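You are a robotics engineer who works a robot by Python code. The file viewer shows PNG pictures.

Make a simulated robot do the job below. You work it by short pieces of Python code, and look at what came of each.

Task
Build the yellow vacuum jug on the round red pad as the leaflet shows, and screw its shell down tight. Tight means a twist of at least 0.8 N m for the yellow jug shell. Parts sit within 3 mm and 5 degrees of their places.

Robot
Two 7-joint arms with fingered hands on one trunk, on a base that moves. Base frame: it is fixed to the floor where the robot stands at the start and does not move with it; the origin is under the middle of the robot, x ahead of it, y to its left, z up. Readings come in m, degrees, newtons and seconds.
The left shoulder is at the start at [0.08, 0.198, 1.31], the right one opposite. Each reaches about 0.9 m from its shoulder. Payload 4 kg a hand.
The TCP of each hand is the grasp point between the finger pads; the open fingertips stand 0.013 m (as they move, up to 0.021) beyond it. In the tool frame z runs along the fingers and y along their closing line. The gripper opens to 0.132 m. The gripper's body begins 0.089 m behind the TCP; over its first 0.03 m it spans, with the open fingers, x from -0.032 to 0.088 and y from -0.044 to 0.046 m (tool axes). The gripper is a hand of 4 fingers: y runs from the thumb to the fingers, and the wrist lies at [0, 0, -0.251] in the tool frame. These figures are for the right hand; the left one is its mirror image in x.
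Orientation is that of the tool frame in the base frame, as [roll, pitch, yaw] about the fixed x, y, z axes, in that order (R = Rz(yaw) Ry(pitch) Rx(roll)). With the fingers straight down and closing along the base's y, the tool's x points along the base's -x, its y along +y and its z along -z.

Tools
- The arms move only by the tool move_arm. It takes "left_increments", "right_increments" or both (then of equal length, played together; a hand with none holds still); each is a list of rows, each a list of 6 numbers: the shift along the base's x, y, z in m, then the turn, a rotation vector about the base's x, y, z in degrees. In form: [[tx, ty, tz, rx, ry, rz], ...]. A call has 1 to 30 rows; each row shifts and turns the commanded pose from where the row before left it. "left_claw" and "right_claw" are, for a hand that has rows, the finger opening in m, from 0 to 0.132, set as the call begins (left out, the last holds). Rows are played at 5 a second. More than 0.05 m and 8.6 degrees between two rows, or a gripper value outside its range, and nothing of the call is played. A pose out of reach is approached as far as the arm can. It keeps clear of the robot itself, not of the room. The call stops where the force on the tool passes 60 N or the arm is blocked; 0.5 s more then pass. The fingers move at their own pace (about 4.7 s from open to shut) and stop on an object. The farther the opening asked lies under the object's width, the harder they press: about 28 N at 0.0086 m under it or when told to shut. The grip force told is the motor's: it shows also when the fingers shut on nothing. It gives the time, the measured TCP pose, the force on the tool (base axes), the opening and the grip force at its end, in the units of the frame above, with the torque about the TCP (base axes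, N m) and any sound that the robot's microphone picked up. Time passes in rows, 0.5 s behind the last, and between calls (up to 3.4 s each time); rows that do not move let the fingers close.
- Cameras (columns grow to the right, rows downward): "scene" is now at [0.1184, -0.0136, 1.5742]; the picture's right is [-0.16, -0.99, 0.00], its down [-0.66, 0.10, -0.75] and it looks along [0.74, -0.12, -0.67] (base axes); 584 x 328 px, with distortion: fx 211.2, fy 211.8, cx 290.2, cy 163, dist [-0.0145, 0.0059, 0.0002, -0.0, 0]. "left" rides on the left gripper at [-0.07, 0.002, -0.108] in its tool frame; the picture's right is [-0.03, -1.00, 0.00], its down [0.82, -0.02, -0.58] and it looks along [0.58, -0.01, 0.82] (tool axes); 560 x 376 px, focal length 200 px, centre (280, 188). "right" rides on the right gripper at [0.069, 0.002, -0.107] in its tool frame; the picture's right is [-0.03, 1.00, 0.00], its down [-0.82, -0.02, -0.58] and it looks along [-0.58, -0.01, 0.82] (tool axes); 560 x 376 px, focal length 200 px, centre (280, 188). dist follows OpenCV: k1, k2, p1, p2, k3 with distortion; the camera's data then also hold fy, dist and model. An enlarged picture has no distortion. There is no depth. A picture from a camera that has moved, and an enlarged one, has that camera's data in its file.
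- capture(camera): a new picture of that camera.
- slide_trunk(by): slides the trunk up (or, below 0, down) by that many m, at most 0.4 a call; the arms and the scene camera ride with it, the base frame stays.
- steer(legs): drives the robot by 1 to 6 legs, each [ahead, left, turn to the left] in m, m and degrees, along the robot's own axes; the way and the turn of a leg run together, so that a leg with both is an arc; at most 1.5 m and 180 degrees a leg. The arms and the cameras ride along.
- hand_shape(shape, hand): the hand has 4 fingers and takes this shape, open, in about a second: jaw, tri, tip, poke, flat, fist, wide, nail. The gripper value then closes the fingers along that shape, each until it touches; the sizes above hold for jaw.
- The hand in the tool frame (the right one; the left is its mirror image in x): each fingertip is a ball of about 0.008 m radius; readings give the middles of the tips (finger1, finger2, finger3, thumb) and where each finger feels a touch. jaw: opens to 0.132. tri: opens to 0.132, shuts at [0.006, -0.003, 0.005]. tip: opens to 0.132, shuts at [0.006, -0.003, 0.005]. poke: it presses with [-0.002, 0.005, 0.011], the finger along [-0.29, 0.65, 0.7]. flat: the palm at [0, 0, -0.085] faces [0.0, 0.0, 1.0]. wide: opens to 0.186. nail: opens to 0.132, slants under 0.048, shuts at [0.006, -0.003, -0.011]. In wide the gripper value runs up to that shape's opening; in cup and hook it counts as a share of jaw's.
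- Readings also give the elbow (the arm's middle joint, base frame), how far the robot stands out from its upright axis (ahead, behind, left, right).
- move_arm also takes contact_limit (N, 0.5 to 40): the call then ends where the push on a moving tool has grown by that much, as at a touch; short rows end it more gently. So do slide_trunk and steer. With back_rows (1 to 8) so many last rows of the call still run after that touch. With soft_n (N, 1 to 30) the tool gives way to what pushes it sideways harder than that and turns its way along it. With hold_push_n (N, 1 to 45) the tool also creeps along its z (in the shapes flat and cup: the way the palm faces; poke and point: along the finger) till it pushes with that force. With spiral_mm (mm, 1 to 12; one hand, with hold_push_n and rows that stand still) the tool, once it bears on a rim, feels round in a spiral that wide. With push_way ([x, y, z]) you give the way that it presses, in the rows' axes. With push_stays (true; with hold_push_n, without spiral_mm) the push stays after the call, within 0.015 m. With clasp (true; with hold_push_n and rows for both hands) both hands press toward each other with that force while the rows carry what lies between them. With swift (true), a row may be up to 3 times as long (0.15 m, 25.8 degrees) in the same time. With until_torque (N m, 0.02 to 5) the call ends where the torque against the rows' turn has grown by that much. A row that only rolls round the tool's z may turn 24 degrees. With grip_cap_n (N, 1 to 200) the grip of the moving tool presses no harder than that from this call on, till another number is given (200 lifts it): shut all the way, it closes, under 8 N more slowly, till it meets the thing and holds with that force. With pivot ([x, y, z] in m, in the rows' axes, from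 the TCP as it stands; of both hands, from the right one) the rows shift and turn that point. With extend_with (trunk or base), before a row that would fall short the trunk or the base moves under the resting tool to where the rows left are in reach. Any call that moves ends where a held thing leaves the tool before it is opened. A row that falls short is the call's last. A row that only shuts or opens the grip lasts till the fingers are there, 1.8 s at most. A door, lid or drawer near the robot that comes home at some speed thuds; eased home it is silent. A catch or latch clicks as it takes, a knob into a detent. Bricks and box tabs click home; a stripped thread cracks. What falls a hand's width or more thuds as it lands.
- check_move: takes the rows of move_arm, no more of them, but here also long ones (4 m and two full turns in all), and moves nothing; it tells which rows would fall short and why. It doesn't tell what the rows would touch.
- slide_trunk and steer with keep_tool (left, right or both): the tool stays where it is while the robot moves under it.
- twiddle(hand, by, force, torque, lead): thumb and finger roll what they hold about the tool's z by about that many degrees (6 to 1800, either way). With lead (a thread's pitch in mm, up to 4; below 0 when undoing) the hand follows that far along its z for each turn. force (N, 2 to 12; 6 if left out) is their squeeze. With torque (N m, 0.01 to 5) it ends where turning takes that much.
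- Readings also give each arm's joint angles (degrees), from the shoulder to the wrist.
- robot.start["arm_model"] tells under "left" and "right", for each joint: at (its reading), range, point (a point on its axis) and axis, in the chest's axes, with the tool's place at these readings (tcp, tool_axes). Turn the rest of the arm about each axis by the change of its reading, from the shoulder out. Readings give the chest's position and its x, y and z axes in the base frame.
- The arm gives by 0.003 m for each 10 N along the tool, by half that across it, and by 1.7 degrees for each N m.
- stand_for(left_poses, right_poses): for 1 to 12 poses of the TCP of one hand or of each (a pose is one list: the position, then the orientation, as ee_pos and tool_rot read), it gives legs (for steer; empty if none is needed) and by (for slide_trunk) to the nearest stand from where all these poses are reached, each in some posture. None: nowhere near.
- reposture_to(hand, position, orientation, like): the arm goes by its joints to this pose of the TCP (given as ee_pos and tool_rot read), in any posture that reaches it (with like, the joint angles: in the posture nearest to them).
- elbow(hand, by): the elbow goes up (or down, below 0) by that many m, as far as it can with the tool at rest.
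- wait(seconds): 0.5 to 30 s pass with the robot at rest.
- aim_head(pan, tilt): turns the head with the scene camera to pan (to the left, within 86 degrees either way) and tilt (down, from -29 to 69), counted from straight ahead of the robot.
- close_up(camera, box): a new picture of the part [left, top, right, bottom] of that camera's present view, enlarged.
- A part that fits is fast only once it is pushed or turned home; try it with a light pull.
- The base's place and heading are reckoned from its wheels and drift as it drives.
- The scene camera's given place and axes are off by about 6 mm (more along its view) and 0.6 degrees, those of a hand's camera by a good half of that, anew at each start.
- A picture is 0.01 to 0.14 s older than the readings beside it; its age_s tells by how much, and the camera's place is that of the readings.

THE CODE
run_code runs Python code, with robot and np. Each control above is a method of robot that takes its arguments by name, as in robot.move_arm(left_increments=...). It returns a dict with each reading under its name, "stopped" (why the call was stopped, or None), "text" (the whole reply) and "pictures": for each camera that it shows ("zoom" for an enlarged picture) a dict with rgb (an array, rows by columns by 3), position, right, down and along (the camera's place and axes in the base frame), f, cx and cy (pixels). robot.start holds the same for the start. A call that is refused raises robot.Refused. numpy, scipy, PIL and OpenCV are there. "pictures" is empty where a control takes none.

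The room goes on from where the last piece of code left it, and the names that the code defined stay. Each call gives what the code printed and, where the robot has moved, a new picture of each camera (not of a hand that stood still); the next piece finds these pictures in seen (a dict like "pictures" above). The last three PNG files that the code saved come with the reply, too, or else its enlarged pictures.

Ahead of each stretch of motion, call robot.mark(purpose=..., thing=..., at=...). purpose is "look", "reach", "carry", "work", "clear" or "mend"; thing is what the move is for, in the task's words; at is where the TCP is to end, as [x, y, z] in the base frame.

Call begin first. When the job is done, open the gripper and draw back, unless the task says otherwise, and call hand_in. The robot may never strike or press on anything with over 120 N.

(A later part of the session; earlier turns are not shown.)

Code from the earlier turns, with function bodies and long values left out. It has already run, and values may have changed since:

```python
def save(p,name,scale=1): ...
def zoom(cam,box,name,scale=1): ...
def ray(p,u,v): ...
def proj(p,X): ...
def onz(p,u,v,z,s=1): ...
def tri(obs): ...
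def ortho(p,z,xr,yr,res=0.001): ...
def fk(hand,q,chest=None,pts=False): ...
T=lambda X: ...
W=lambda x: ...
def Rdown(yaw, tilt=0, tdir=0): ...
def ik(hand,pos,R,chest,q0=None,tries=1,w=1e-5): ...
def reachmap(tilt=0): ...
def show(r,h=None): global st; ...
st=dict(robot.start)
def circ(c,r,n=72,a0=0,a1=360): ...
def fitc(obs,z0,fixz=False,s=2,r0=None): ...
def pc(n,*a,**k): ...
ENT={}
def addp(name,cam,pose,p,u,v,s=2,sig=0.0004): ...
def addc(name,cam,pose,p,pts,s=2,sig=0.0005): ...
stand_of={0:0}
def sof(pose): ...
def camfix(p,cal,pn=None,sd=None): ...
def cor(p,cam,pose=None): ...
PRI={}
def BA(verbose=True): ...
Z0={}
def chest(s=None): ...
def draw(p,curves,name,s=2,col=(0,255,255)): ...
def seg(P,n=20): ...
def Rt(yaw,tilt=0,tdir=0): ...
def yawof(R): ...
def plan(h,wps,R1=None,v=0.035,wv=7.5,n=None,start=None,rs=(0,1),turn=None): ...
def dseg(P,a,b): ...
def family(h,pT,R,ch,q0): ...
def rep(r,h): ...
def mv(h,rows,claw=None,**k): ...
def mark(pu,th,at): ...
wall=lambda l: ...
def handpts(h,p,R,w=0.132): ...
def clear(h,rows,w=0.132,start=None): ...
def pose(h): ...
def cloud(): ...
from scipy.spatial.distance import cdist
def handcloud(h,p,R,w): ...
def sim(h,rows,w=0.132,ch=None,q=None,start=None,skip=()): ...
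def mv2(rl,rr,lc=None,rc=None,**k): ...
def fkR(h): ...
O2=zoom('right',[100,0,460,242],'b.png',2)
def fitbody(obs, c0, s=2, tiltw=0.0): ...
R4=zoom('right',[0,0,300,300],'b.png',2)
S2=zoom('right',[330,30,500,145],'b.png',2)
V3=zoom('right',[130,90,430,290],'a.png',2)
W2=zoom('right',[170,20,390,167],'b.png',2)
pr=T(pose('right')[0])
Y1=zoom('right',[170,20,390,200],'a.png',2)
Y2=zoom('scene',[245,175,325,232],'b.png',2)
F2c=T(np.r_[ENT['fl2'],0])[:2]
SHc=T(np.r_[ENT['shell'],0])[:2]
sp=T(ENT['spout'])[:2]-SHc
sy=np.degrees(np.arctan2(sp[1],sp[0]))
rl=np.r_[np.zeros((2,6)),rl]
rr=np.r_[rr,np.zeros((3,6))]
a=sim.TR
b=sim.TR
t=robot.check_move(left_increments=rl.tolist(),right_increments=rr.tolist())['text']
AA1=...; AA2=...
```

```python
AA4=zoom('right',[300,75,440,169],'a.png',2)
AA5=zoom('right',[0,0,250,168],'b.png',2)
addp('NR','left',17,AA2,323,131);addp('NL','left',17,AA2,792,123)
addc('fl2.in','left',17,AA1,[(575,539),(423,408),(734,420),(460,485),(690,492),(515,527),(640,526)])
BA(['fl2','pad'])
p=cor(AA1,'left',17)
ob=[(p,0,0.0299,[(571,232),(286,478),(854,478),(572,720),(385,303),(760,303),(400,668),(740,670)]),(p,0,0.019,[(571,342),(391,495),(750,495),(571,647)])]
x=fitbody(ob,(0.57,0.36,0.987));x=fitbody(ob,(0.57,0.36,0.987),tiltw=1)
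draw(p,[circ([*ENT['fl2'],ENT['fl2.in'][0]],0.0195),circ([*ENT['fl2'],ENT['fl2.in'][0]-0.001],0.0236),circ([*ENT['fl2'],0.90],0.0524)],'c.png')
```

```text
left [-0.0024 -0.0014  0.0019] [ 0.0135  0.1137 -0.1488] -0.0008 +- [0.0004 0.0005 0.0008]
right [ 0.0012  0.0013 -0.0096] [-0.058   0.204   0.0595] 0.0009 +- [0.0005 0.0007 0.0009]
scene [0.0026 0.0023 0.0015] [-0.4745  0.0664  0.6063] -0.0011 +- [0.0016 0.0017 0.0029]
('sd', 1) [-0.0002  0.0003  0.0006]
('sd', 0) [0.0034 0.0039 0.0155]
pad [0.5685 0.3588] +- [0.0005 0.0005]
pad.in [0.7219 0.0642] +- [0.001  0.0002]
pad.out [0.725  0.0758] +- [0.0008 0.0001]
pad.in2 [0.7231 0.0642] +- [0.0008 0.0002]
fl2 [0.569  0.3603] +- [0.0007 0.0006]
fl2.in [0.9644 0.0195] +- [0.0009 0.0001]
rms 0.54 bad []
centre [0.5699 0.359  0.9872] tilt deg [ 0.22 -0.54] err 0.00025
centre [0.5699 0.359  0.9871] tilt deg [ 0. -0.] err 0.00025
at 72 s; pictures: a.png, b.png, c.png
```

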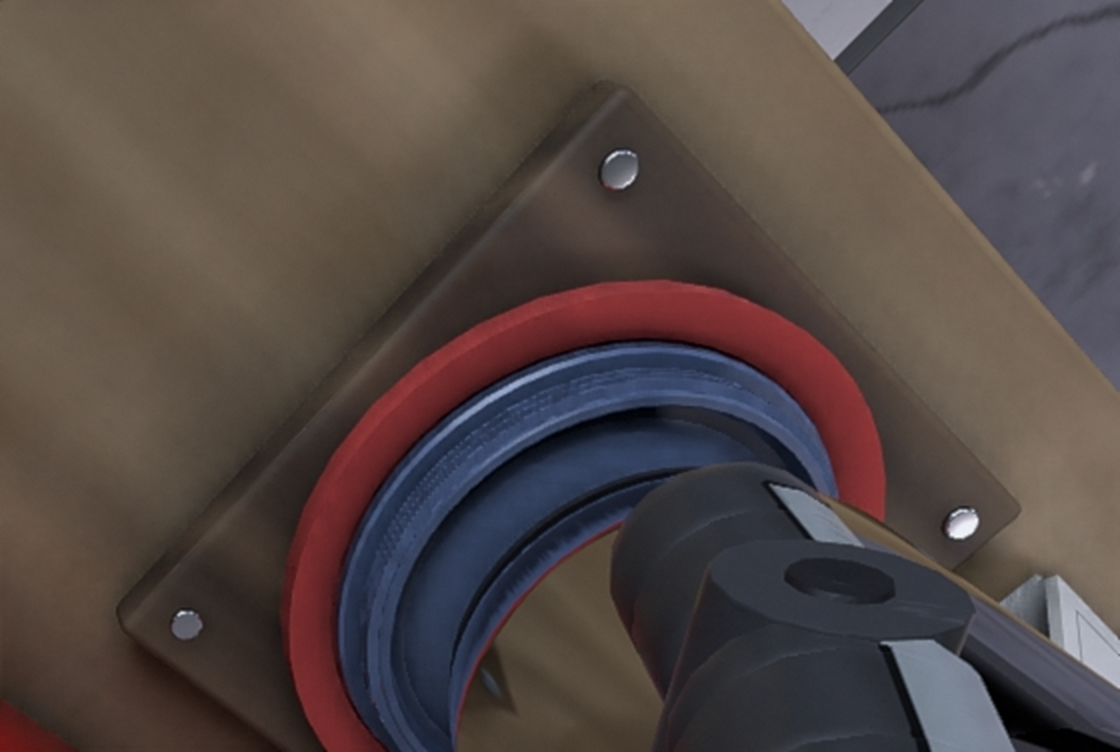

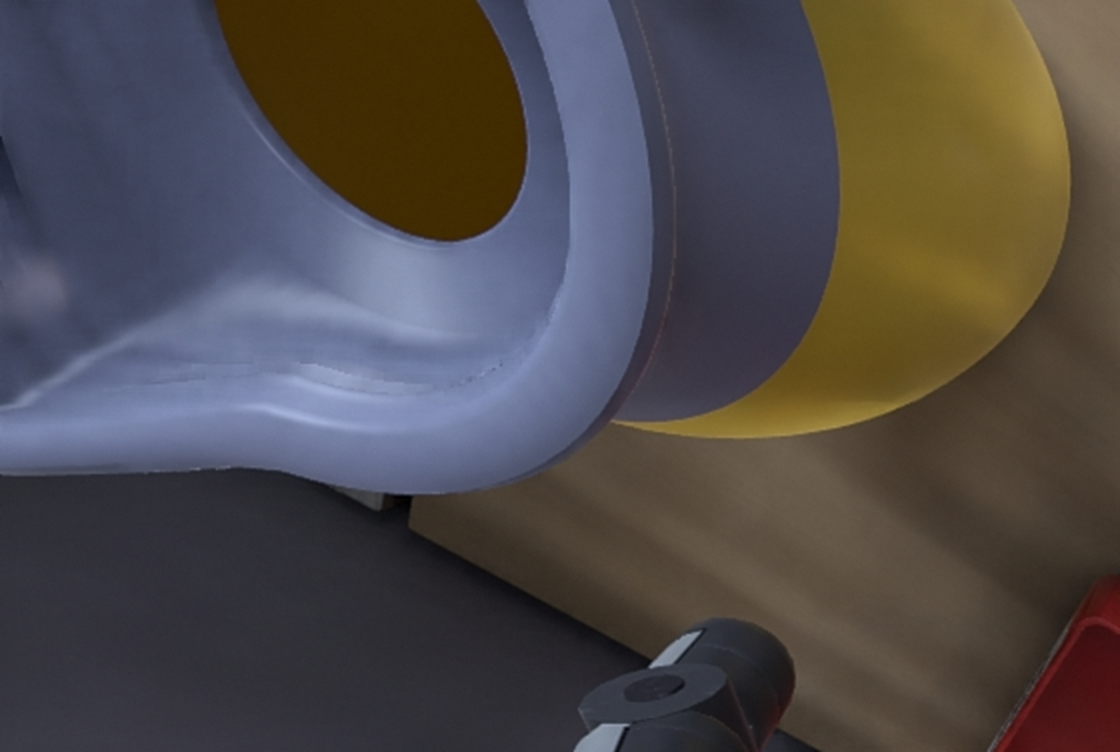

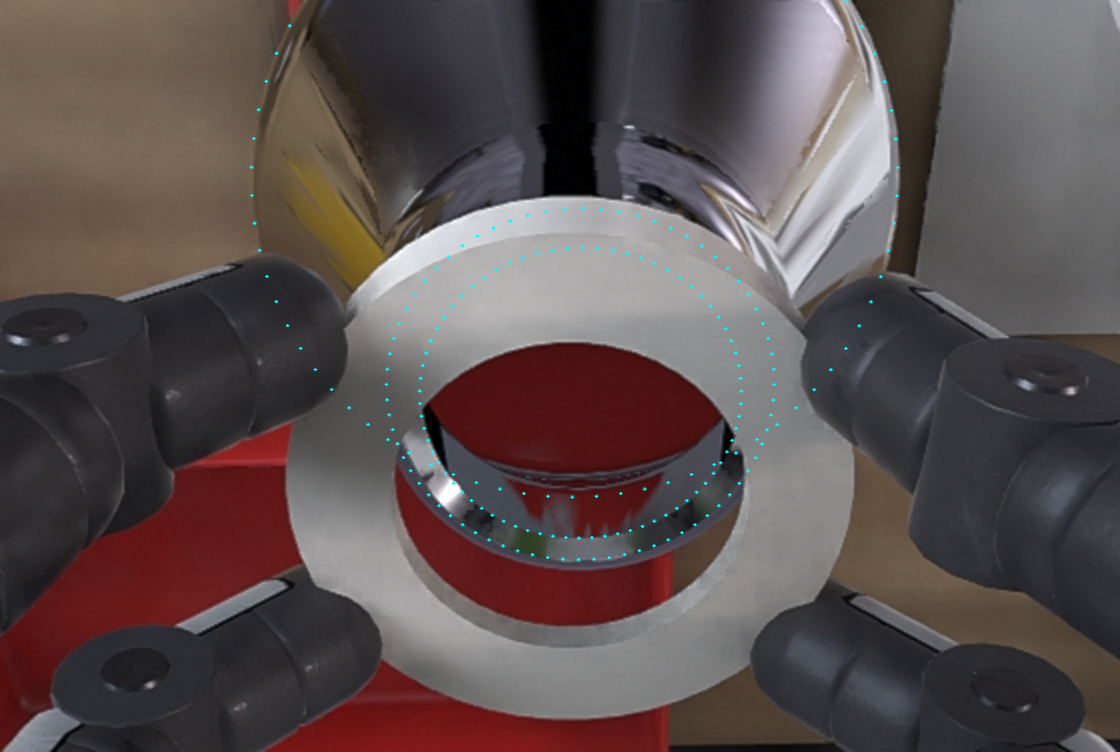

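```python
rows=[np.r_[W([-0.0007,0.0013,-0.004]),0,0,0],[0,0,-0.004,0,0,0]]+[[0,0,-0.0013,0,0,0]]*11
mv('left',rows,contact_limit=2.5)
AB1=zoom('left',[190,95,370,215],'a.png',2)
AB2=zoom('right',[420,190,530,270],'b.png',2)
```

```text
>> left_touch: [[-0.0168, 0.0255, 0.0052], [0.0148, 0.0262, 0.006], [0.0152, -0.025, 0.0048], [-0.0158, -0.0247, 0.0051]]
>> left joints allow a turn about the tool's z of: [250.0, -120.0]
>> stops so far: 1, the hardest at 95 N
>> stopped in row 13 (left hand): the force on the tool changed by as much as was asked; the commanded pose now lies on the row's line, as far along as the tool got
left t 74.8 stop stopped in row 13 (left hand): the force on the tool changed by as much as was asked; the commanded pose now lies on the row's line, as far along as the tool got pos [0.5679 0.3618 0.9749] fk [0.5682 0.3614 0.9749] yaw 178.8 z [-0.0017  0.0018 -1.    ] 
  F [ 0.3 -0.3  0. ] M [-0.012  0.016  0.01 ] w 0.0434 grip 11.8 q [-37.5, -29.0, 41.7, 102.8, 113.8, 155.1, 59.2] chest [0.2665 0.3304 1.4302] leaf 0.269
at 75 s; pictures: scene, left, a.png, b.png
```

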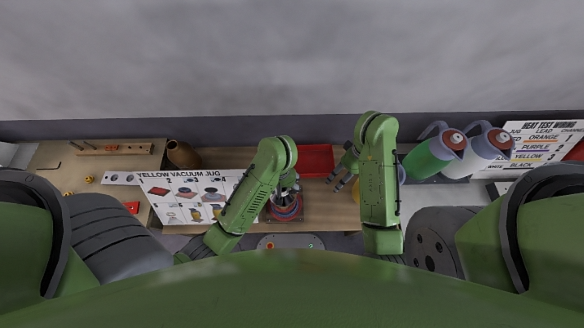

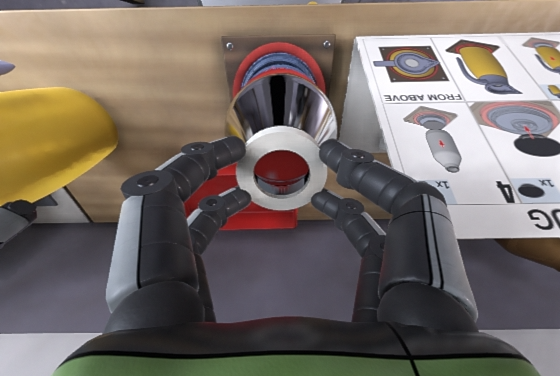

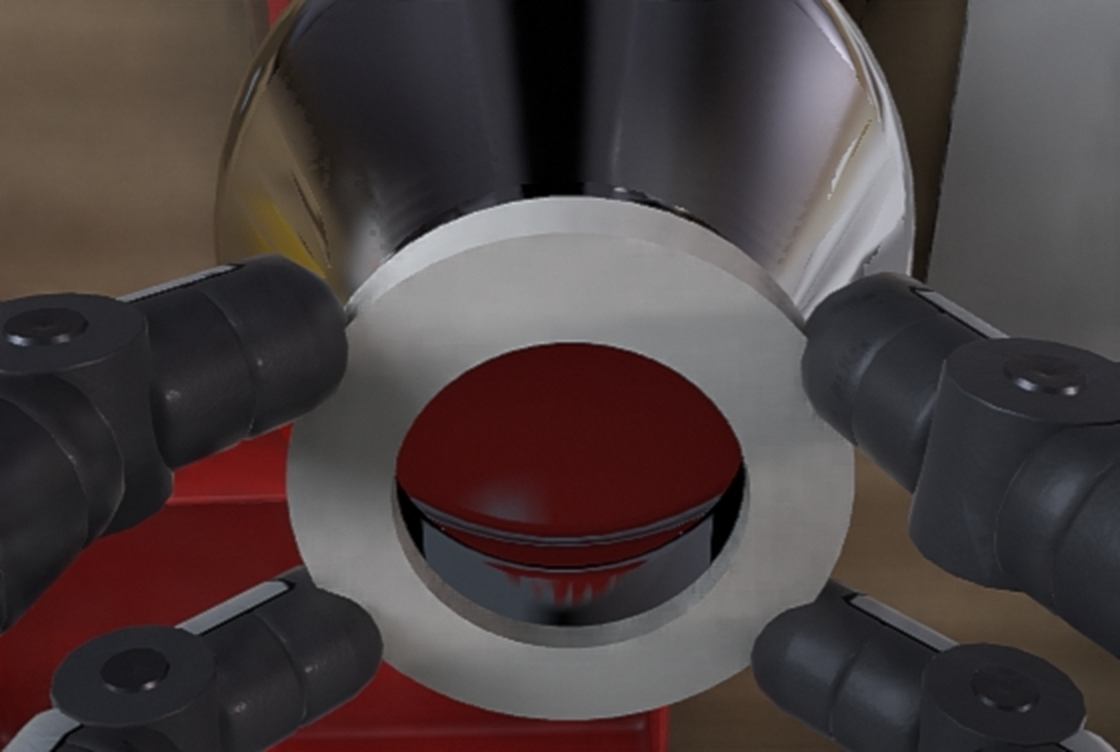

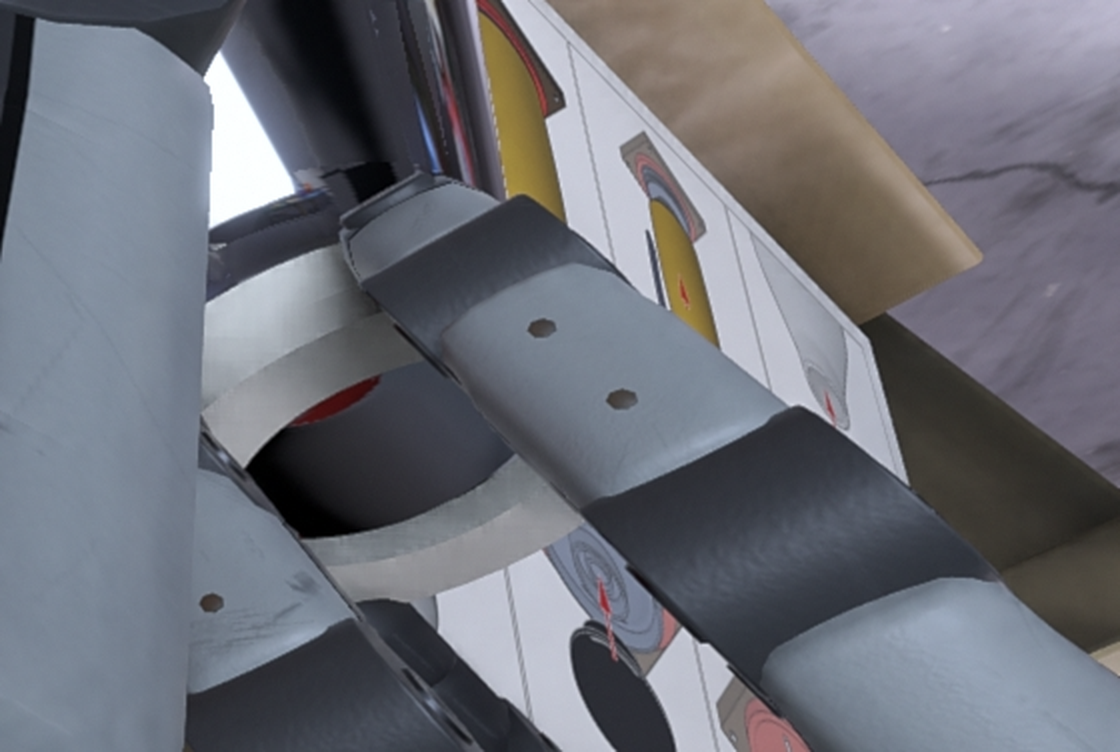

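```python
c,A=chest();print(T(c),st['trunk travel left (down, up)'])
PAD=np.array([0.569,0.3595]);FLK=(*PAD,0.778)
for b,lft in((0.28,0.0),(0.295,0.0),(0.31,0.02)):
    c2=c-b*A[:,0]+lft*A[:,1];c2[2]=1.43;ch=(c2,A);sh=T(c2+A@[0.079,-0.198,0]);print(b,lft,'r',np.linalg.norm(PAD-sh[:2]).round(3),np.linalg.norm(SHc-sh[:2]).round(3))
    p,R=pose('right');s=(p+c2-c,R)
    q,s=sim('right',plan('right',[(0.55,0.02,1.03),(*SHc,1.02),(*SHc,0.955)],Rt(sy+180),start=s),ch=ch,start=s,skip=('shell',))
    q,s=sim('right',plan('right',[(0.615,0.0,1.05),(0.61,0.15,1.22),(0.59,0.27,1.245),(*PAD,1.24)],None,start=s),ch=ch,q=q,start=s,skip=('shell',))
    q,s=sim('right',plan('right',[(*PAD,0.99)],None,start=s),ch=ch,q=q,start=s,skip=('shell','flask'))
Rr4=cor(R4,'right',11)
X,e=tri([(Rr4,378/2,68/2),(cor(V3,'right',13),17/2,165/2)]);print(T(X),e)
draw(Rr4,[circ([*ENT['shell'],z],r) for z,r in((0.9715,0.0533),(0.95,0.045),(0.908,0.0537),(0.80,0.067),(0.70,0.0636))],'a.png')
AB3=zoom('left',[0,30,200,200],'b.png',2)
```

```text
[0.2665 0.3304 1.4302] [-0.84, 0.0]
0.28 0.0 r 0.551 0.572
right 19 rows; end [ 0.622  -0.0163  0.955 ] [  16.   38.   32.   14.  149.  101. -119.] {'ik': (-0.0, 18)}
right 20 rows; end [0.569  0.3595 1.24  ] [ -24.   42.   66.    8.  112.  157. -115.] {'ik': (-0.0, 19)}
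right 10 rows; end [0.569  0.3595 0.99  ] [-24.  28.  35.  35. 139. 121. -89.] {'ik': (-0.0, 9), 'leaf hand': (0.052, 9)}
0.295 0.0 r 0.565 0.587
right 19 rows; end [ 0.622  -0.0163  0.955 ] [  15.   46.   23.   13.  150.   98. -117.] {'ik': (-0.0, 18)}
right 20 rows; end [0.569  0.3595 1.24  ] [ -23.   46.   60.    8.  116.  153. -112.] {'ik': (-0.0, 19)}
right 10 rows; end [0.569  0.3595 0.99  ] [-23.  33.  32.  31. 141. 117. -88.] {'ik': (-0.0, 9), 'leaf hand': (0.052, 9)}
0.31 0.02 r 0.571 0.606
right 19 rows; end [ 0.622  -0.0163  0.955 ] [  17.   68.   -9.   17.  153.   91. -115.] {'ik': (-0.0, 18)}
right 20 rows; end [0.569  0.3595 1.24  ] [ -21.   48.   53.   17.  109.  160. -122.] {'ik': (-0.0, 19)}
right 10 rows; end [0.569  0.3595 0.99  ] [-21.  38.  19.  41. 139. 121. -92.] {'ik': (-0.0, 9), 'leaf hand': (0.052, 9)}
[0.5222 0.0194 0.779 ] [0.0003, 0.0003]
at 75 s; pictures: a.png, b.png
```

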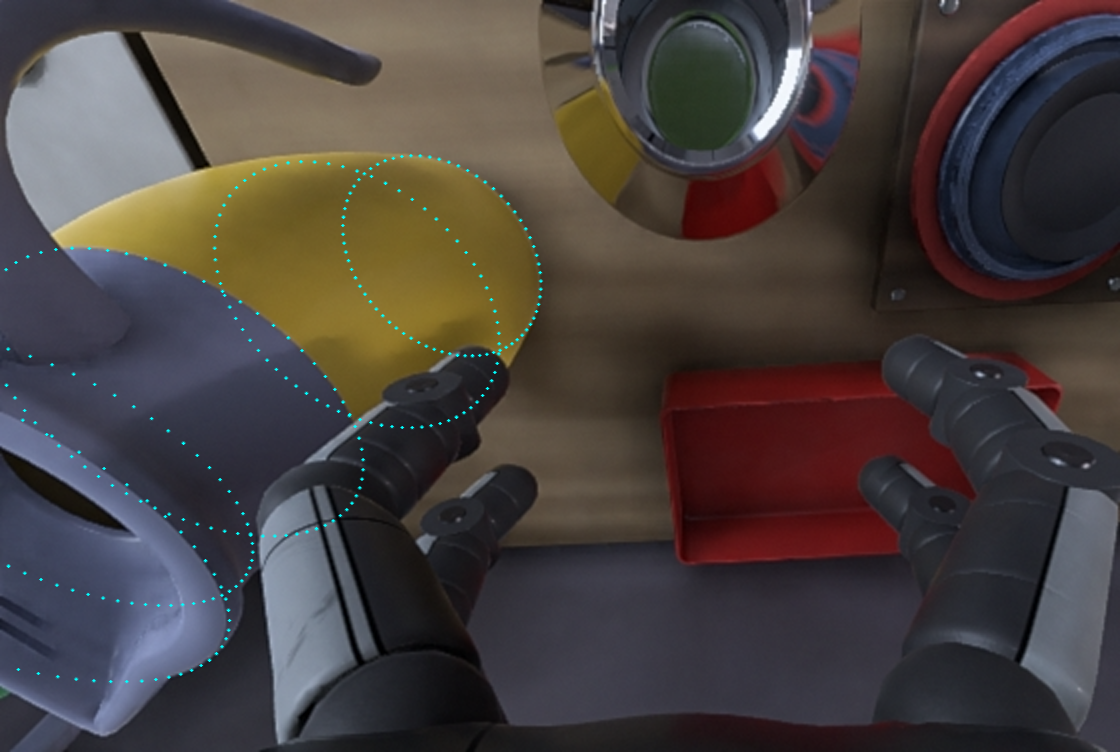

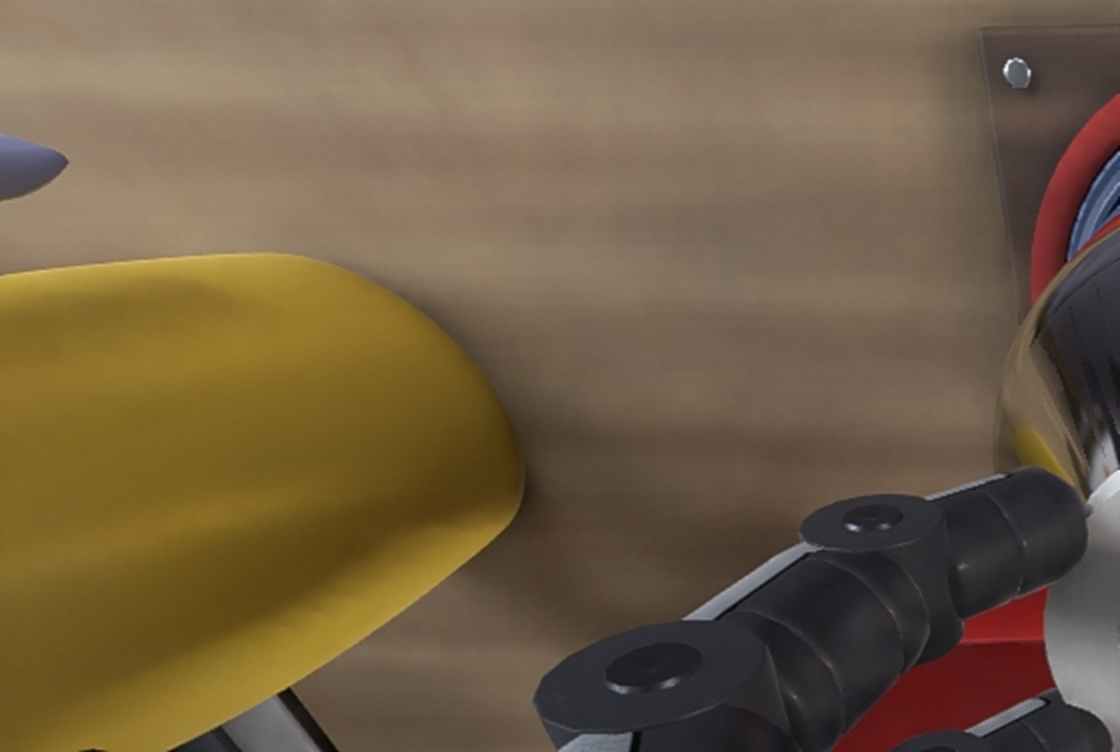

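```python
hd=np.radians(sy+180-1);hv=W([np.cos(hd),np.sin(hd),0]);hn=np.cross([0,0,1],hv);ax=np.r_[ENT['shell'],0]
def onhandle(p,u,v,off,s=2):
    o,d=ray(p,u/s,v/s);X=o+d*((ax+off*hn-o)@hn)/(d@hn);return round(float((X-ax)@hv),4),round(float(X[2]),3)
for u,v in[(378,58),(340,46),(300,27),(260,10),(236,0)]:print([onhandle(Rr4,u,v,o) for o in(-0.01,0,0.01)])
print('inner');
for u,v in[(340,82),(260,57),(180,35),(110,32),(50,47),(15,85)]:print([onhandle(Rr4,u,v,o) for o in(-0.01,0,0.01)])
print(T(ENT['leaftop']),T(ENT['standc']))
X,e=tri([(cor(O2,'right',10),1018/2,73/2),(cor(W2,'right',14),1000/2,66/2),(cor(AA2,'left',17),934/2,85/2),(cor(Y2,'scene',16),278/2,550/2),(cor(S2,'right',12),1064/2,193/2)]);print(T(X),e)
LE=np.array([T(X),T(ENT['leaftop'])]);S_=seg(LE,30);d=np.linalg.norm(S_[:,:2]-PAD,axis=1);print(np.c_[S_[:,2],d][::3])
```

```text
[(0.1102, 0.795), (0.1086, 0.775), (0.107, 0.754)]
[(0.1118, 0.821), (0.1103, 0.803), (0.1088, 0.784)]
[(0.1148, 0.843), (0.1135, 0.826), (0.1122, 0.809)]
[(0.1167, 0.86), (0.1156, 0.845), (0.1144, 0.83)]
[(0.1176, 0.869), (0.1166, 0.855), (0.1155, 0.84)]
inner
[(0.101, 0.823), (0.0986, 0.805), (0.0963, 0.787)]
[(0.1054, 0.863), (0.1034, 0.848), (0.1014, 0.833)]
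[(0.1078, 0.891), (0.106, 0.878), (0.1042, 0.865)]
[(0.1064, 0.91), (0.1045, 0.898), (0.1025, 0.887)]
[(0.1025, 0.924), (0.1002, 0.914), (0.098, 0.903)]
[(0.0957, 0.933), (0.0929, 0.924), (0.0902, 0.914)]
[0.6364 0.4784 0.9633] [0.6766 0.4793 0.7019]
[0.4846 0.474  0.704 ] [0.0003, 0.0003, 0.0004, 0.0001, 0.0]
[[0.704  0.1422]
 [0.7309 0.1339]
 [0.7577 0.127 ]
 [0.7845 0.1217]
 [0.8113 0.1183]
 [0.8382 0.1169]
 [0.865  0.1177]
 [0.8918 0.1204]
 [0.9186 0.1252]
 [0.9454 0.1316]]
at 75 s; pictures: none, as the robot has not moved
```

```python
addp('NR','right',17,AA4,619,170);addp('NL','right',17,AA4,962,523);addp('FR','right',17,AA4,186,624)
addc('shell.hole','right',17,AA5,[(217,2),(270,125),(360,210),(450,241),(527,150),(480,2)],sig=0.0007)
addc('shell.seam','right',17,AA5,[(804,2),(840,190),(800,342),(730,403),(660,421)],sig=0.0007)
addc('shell.bot','right',17,AA5,[(1017,2),(1071,180),(1040,290)],sig=0.001)
pl=T(pose('left')[0])
r0=plan('left',[(pl[0],pl[1],0.998)],n=3)
s=(W((pl[0],pl[1],0.998)),pose('left')[1])
rl=np.r_[np.zeros((4,6)),r0,plan('left',[(0.565,0.40,1.015),(0.56,0.59,1.03)],Rt(141,30,-38),start=s,v=0.035)]
sim('left',rl,0.132)
t=robot.check_move(left_increments=rl.tolist())['text'];print(t)
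if t.startswith('every row'):
    mark('clear','white ring',(0.56,0.59,1.03))
    mv('left',rl,claw=0.132)
    AC1=zoom('scene',[245,170,325,232],'a.png',2)
    AC2=zoom('right',[410,170,510,260],'b.png',2)
```

```text
left 16 rows; end [0.56 0.59 1.03] [ 48. -51.  45. 120. 157. 142. -41.] {'ik': (-0.0, 15), 'leaf hand': (0.047, 3), 'flask hand': (0.042, 9)}
left hand would fall short: row 13, 14, 15, 16 (row 13: the arm would meet the robot's body; short by 0.017 m and 3.0 degrees; another posture of the arm reaches the last pose; with extend_with the robot looks for a place from which the rows are in reach)
left fingertips at the last pose, as now bent (base frame): [[0.765, 0.162, 1.015], [0.775, 0.132, 1.033], [0.83, 0.148, 1.033], [0.822, 0.178, 1.015]]
at 75 s; pictures: scene
```

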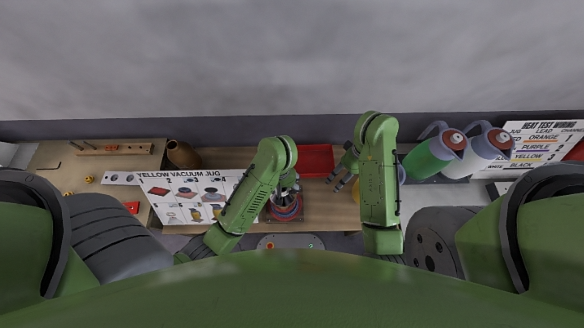

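```python
rl=np.r_[np.zeros((4,6)),r0,plan('left',[(0.585,0.39,1.018),(0.665,0.555,1.04)],Rt(135,30,-44),start=s,v=0.035)]
sim('left',rl,0.132)
t=robot.check_move(left_increments=rl.tolist())['text'];print(t)
if t.startswith('every row'):
    mark('clear','white ring',(0.665,0.555,1.04))
    mv('left',rl,claw=0.132)
    AC1=zoom('scene',[245,170,325,232],'a.png',2)
    AC2=zoom('right',[410,170,510,260],'b.png',2)
```

```text
left 17 rows; end [0.665 0.555 1.04 ] [ 25. -33.  46. 109. 158. 136. -20.] {'ik': (-0.0, 16), 'leaf hand': (0.045, 11), 'flask hand': (0.041, 9)}
every row is in reach
left fingertips at the last pose, as now bent (base frame): [[0.832, 0.076, 1.025], [0.838, 0.045, 1.043], [0.895, 0.055, 1.043], [0.89, 0.086, 1.025]]
>> left joints allow a turn about the tool's z of: [150.0, -190.0]
>> stops so far: 1, the hardest at 95 N
left t 80.3 stop None pos [0.6656 0.5561 1.0383] fk [0.6654 0.5563 1.0389] yaw 135.1 z [ 0.3603 -0.3553 -0.8625] 
  F [-0.5 -0.1  0. ] M [ 0.017 -0.024 -0.02 ] w 0.132 grip 0.0 q [25.5, -32.5, 43.7, 108.8, 159.1, 135.7, -20.0] chest [0.2659 0.3309 1.4335] leaf 0.278
at 80 s; pictures: scene, left, a.png, b.png
```

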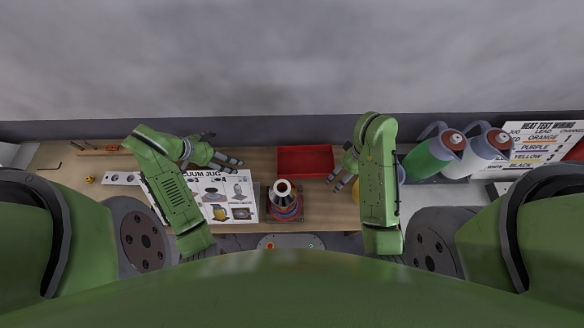

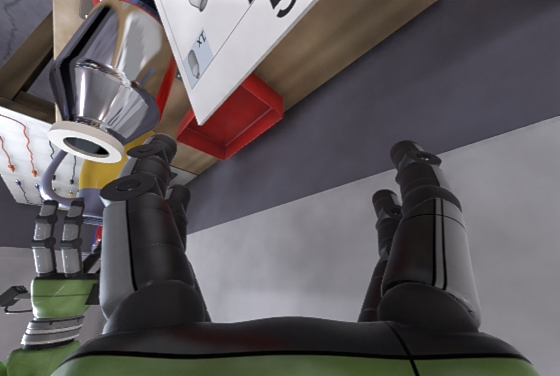

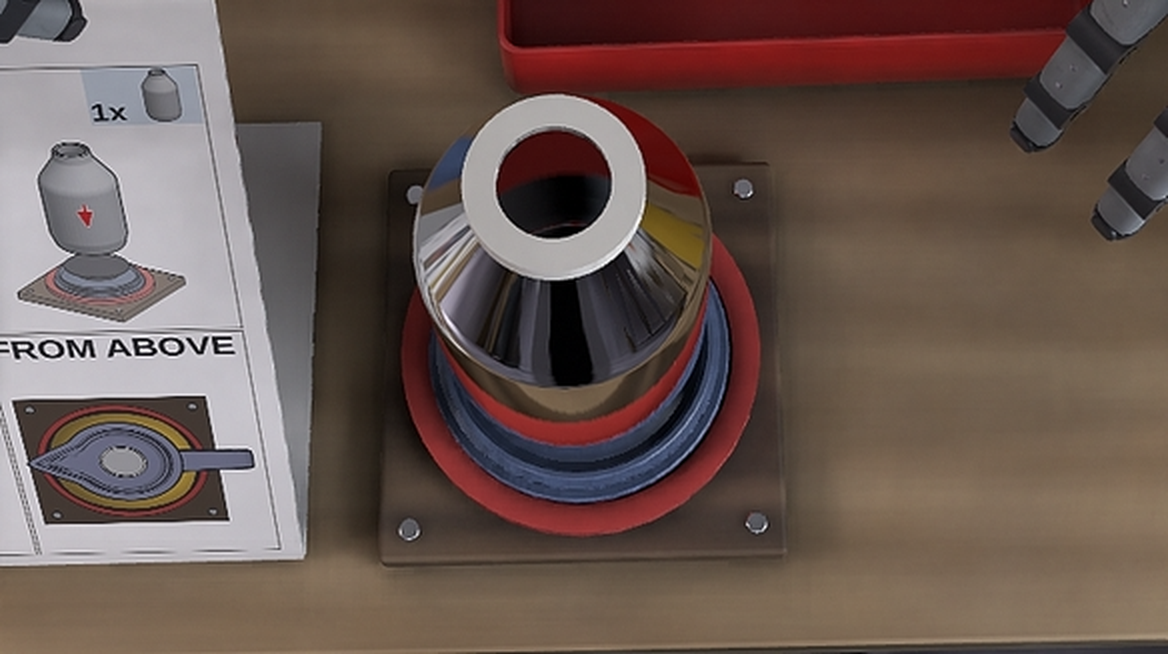

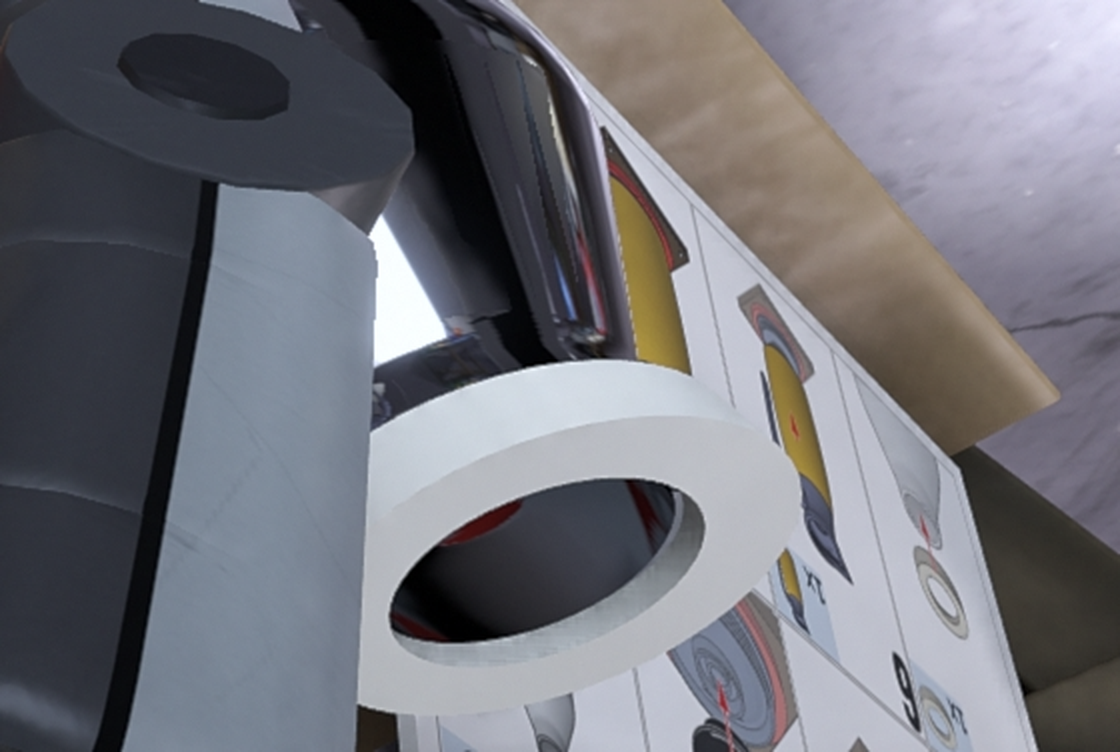

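```python
AC3=zoom('left',[30,90,150,170],'a.png',2)
for n,u,v in(('FR',742,188),('NL',408,529),('NR',756,522),('standc',321,123)):addp(n,'scene',19,AC1,u,v)
addc('ring2.out','scene',19,AC1,[(553,94),(461,182),(644,182),(553,272)]);addc('ring2.in','scene',19,AC1,[(553,125),(495,182),(611,182),(553,239)])
addc('ring2.out','right',17,AC2,[(660,416),(801,500),(430,713),(700,633),(500,447),(560,692),(760,430)]);addc('ring2.in','right',17,AC2,[(610,478),(706,528),(490,666),(388,612),(480,513),(620,627)])
Z0['ring2.out']=Z0['ring2.in']=0.968;PRI[('ring2.out',1)]=(0.0299,0.0001);PRI[('ring2.in',1)]=(0.019,0.0001)
mark('reach','yellow jug shell',(*SHc,1.01))
rep(robot.steer(legs=[[-0.293,0,0]]),'both');print(st['robot x, y, heading'])
rr=plan('right',[(0.47,0.06,1.012),(0.58,0.0,1.014),(*SHc,1.010)],Rt(sy),v=0.04)
sim('right',rr)
t=robot.check_move(right_increments=rr.tolist())['text'];print(t)
```

```text
>> stops so far: 1, the hardest at 95 N
left t 83.0 stop None pos [0.3679 0.5535 1.0396] fk [0.3671 0.5539 1.0402] yaw 135.8 z [ 0.367  -0.3484 -0.8625] 
  F [-0.   0.6  0.1] M [ 0.003 -0.022 -0.01 ] w 0.132 grip 0.1 q [25.4, -32.7, 43.8, 109.0, 158.9, 135.8, -19.8] chest [-0.0304  0.3259  1.4338] leaf 0.462
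right t 83.0 stop None pos [0.3168 0.1358 1.0033] fk [0.3167 0.1364 1.004 ] yaw 40.2 z [-0.0025  0.0002 -1.    ] 
  F [-0.6 -0.4 -0.1] M [ 0.021 -0.047 -0.01 ] w 0.1312 grip 0.0 q [0.1, -52.2, 74.3, 87.0, 125.5, 140.8, -3.5] chest [-0.0304  0.3259  1.4338] leaf 0.552
[0.1617, 0.2821, -34.0]
right 11 rows; end [ 0.622  -0.0163  1.01  ] [ 16.  43.  20.  32. 140. 118.  54.] {'ik': (-0.0, 10), 'shell hand': (0.033, 7)}
every row is in reach
right fingertips at the last pose, as now bent (base frame): [[0.547, -0.315, 1.003], [0.569, -0.344, 1.003], [0.452, -0.432, 1.003], [0.429, -0.403, 1.003]]
at 83 s; pictures: scene, right, left, a.png
```

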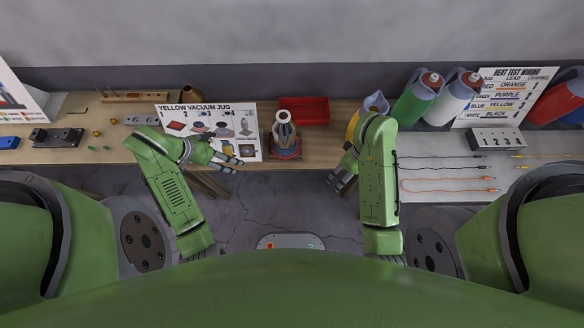

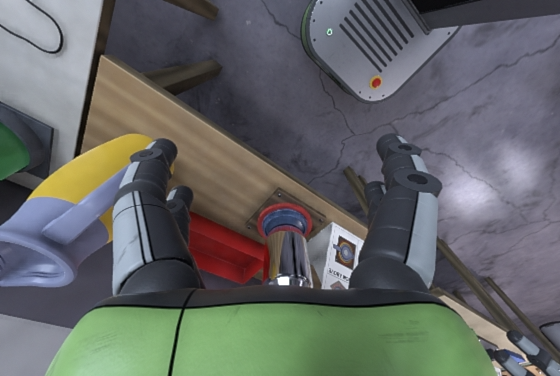

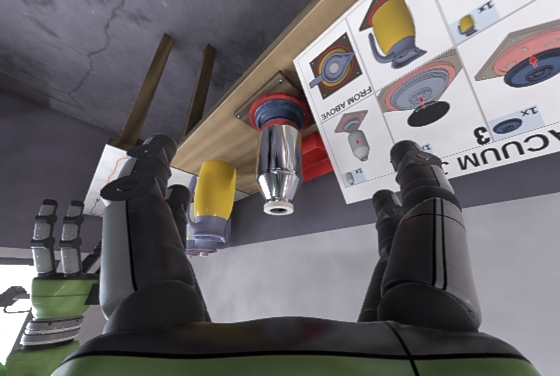

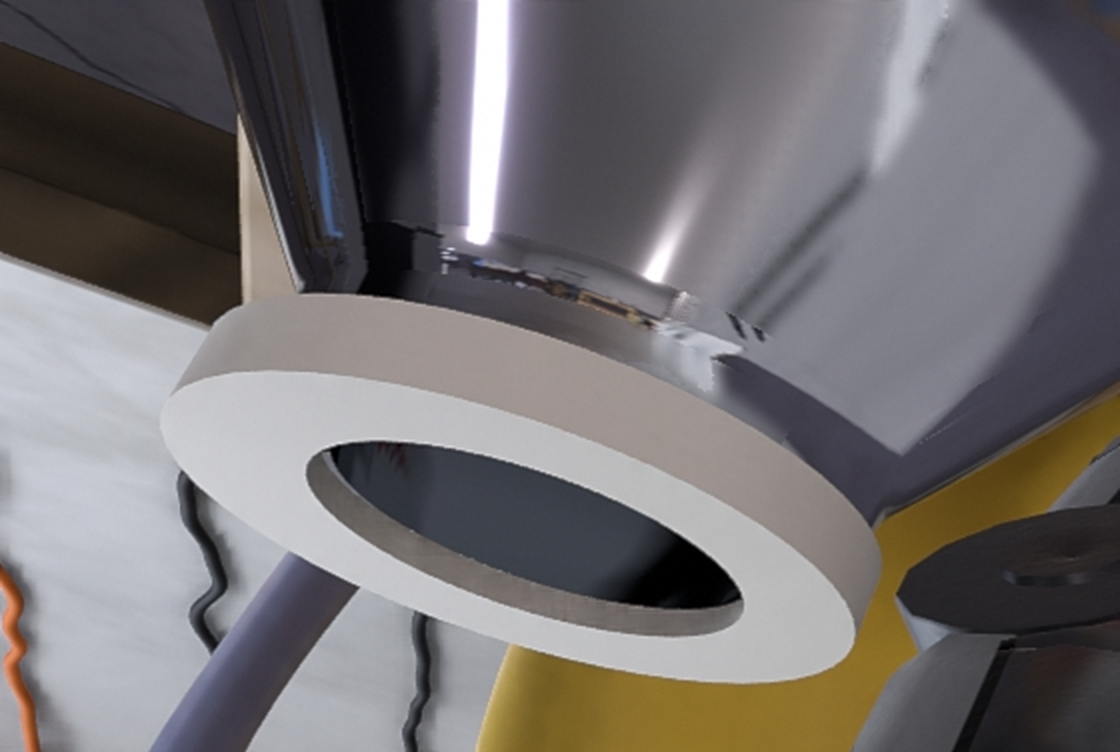

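```python
addc('ring2.out','left',19,AC3,[(160,420),(280,372),(560,427),(780,540),(856,632),(760,684),(500,642),(280,550)]);addc('ring2.in','left',19,AC3,[(306,472),(390,441),(600,495),(744,602),(670,637),(450,583)])
AD1=zoom('left',[215,60,345,147],'a.png',2)
AD2=zoom('left',[165,152,315,253],'b.png',2)
AD3=zoom('scene',[240,102,340,168],'c.png',2)
AD4=robot.close_up(camera='right',box=[235,180,345,254])['pictures']['zoom']
```

```text
at 83 s; pictures: a.png, b.png, c.png
```

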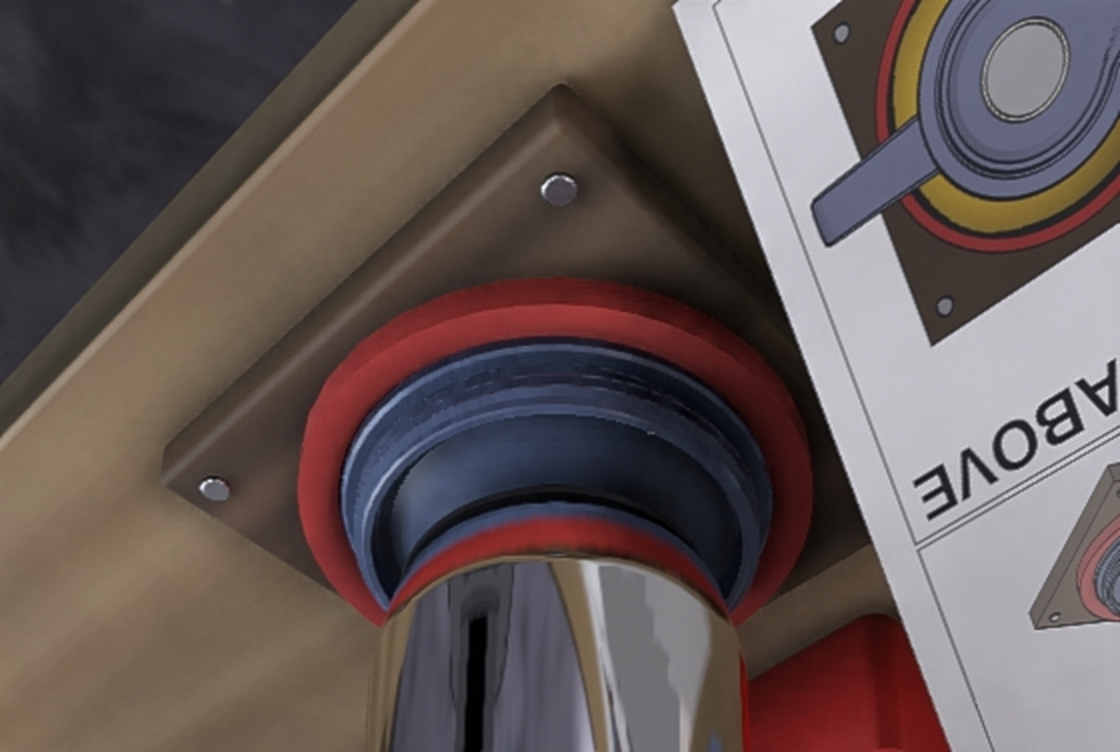

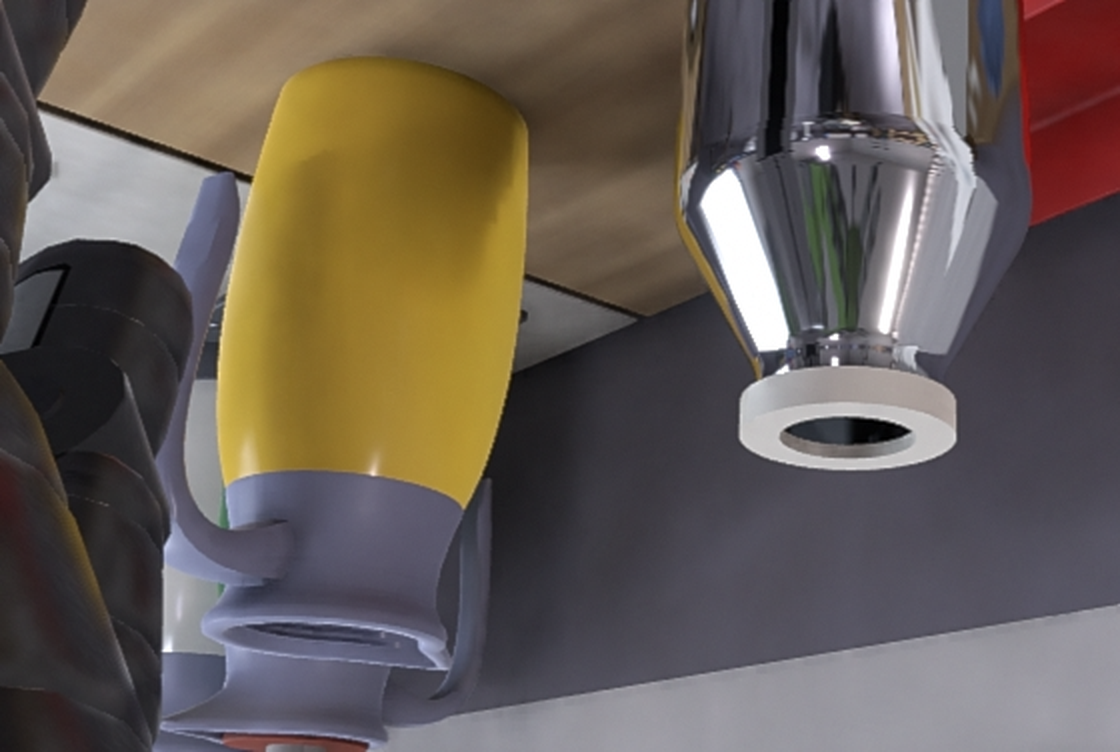

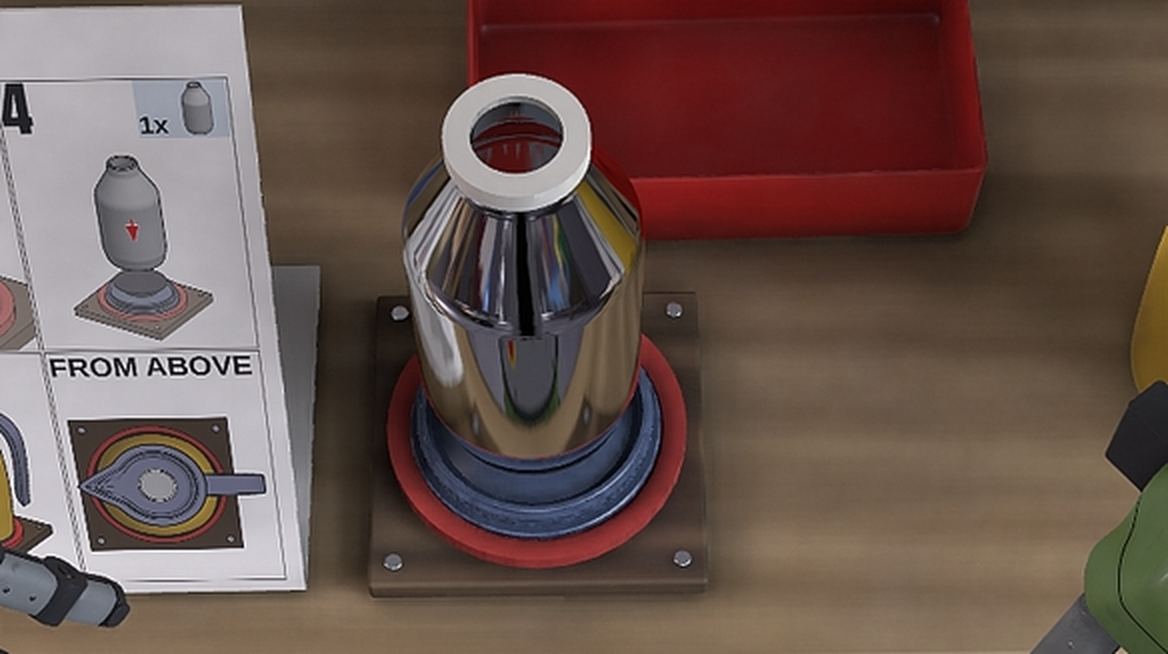

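```python
for k in range(20,80): stand_of[k]=3
REFSTAND=3
addp('NL','left',20,AD1,559,190);addp('NR','left',20,AD1,214,490)
for n,u,v in(('FL',400,312),('FR',674,310),('NL',393,562),('NR',683,558),('standc',320,267),('leaftop',242,5)):addp(n,'scene',20,AD3,u,v)
addc('ring2.out','left',20,AD2,[(738,434),(957,438),(848,471),(848,402)]);addc('ring2.in','left',20,AD2,[(779,436),(917,438),(848,416),(848,458)])
addc('ring2.out','scene',20,AD3,[(516,73),(441,135),(591,135)]);addc('ring2.in','scene',20,AD3,[(516,95),(469,135),(564,135),(516,174)])
addc('pad.out','left',20,AD1,[(560,305),(299,495),(813,495),(400,346),(720,350)])
addc('shell.seam','left',20,AD2,[(226,486),(320,470),(420,484),(464,510)],sig=0.001)
BA(['pad','ring2','fl2','shell','spout','base3'])
SHc=T(np.r_[ENT['shell'],0])[:2];sp=T(ENT['spout'])[:2]-SHc;sy=np.degrees(np.arctan2(sp[1],sp[0]));print(sy)
def prof(p,u,v,ax):
    o,d=ray(p,u/2,v/2);t=((ax-o[:2])@d[:2])/(d[:2]@d[:2]);X=o+d*t;return round(float(np.linalg.norm(X[:2]-ax)),4),round(float(X[2]),4)
p=cor(AD2,'left',20)
print([prof(p,u,v,ENT['shell']) for u,v in[(527,130),(526,270),(508,390),(464,512),(449,545),(440,575),(436,600),(439,620),(446,636),(218,600),(226,587),(201,628),(219,420),(250,190)]])
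rr=plan('right',[(0.47,0.06,1.012),(0.58,0.0,1.014),(*SHc,1.006)],Rt(sy),v=0.04)
mv('right',rr)
AE1=zoom('right',[150,60,410,235],'a.png',2)
```

```text
left [-0.0025 -0.001   0.0015] [ 0.0576  0.0997 -0.1309] -0.0008 +- [0.0004 0.0005 0.0007]
right [ 0.0008  0.0017 -0.0094] [-0.0399  0.2197  0.0851] -0.0001 +- [0.0005 0.0006 0.0008]
scene [0.0024 0.0039 0.0016] [-0.3542  0.0959  0.5877] -0.0024 +- [0.0012 0.0011 0.0024]
('sd', 1) [0.0001 0.0002 0.0017]
('sd', 0) [0.0031 0.0039 0.0165]
pad [0.5689 0.3589] +- [0.0008 0.0009]
pad.in [0.722  0.0642] +- [0.001  0.0002]
shell [ 0.622  -0.0169] +- [0.0011 0.0011]
shell.hole [0.943  0.0204] +- [0.001  0.0002]
shell.seam [0.9079 0.0538] +- [0.0008 0.0003]
shell.bot [0.6998 0.0641] +- [0.0009 0.0005]
spout [ 0.7043 -0.0429  0.9721] +- [0.0016 0.0024 0.002 ]
shell.rim [0.9712 0.0534] +- [0.0011 0.0004]
pad.out [0.7254 0.0758] +- [0.0007 0.0001]
pad.in2 [0.7233 0.0643] +- [0.0007 0.0001]
base3 [0.5686 0.3596] +- [0.0009 0.0009]
base3.boss [0.754  0.0231] +- [0.0018 0.0001]
base3.bossin [0.7538 0.0199] +- [0.0019 0.0001]
('sd', 2) [0.0002 0.0003 0.001 ]
fl2 [0.5695 0.3603] +- [0.0009 0.0009]
fl2.in [0.9645 0.0195] +- [0.0008 0.0001]
ring2 [0.5673 0.3616] +- [0.0008 0.0009]
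ring2.out [0.9699 0.0299] +- [0.0007 0.0001]
ring2.in [0.9698 0.019 ] +- [0.0007 0.0001]
rms 0.56 bad [('pad.in2', 'right', 1, np.float64(0.0015))]
-17.52817113510876
[(0.0628, 0.6954), (0.0705, 0.7784), (0.0683, 0.8447), (0.0542, 0.9082), (0.0491, 0.9247), (0.0467, 0.9392), (0.0463, 0.951), (0.0488, 0.9602), (0.0529, 0.9674), (0.0483, 0.9586), (0.046, 0.9525), (0.0531, 0.9715), (0.0623, 0.8761), (0.0688, 0.7566)]
>> right joints allow a turn about the tool's z of: [120.0, -230.0]
>> stops so far: 1, the hardest at 95 N
right t 85.9 stop None pos [ 0.6241 -0.0156  1.0043] fk [ 0.6234 -0.0146  1.004 ] yaw -17.3 z [ 0.  0. -1.] 
  F [ 0.9 -0.9  0.5] M [ 0.003 -0.022  0.01 ] w 0.1312 grip 0.0 q [15.8, 42.1, 19.9, 35.1, 139.2, 119.9, 52.1] chest [-0.0262  0.3266  1.4256] leaf 0.555
at 86 s; pictures: scene, right, a.png
```

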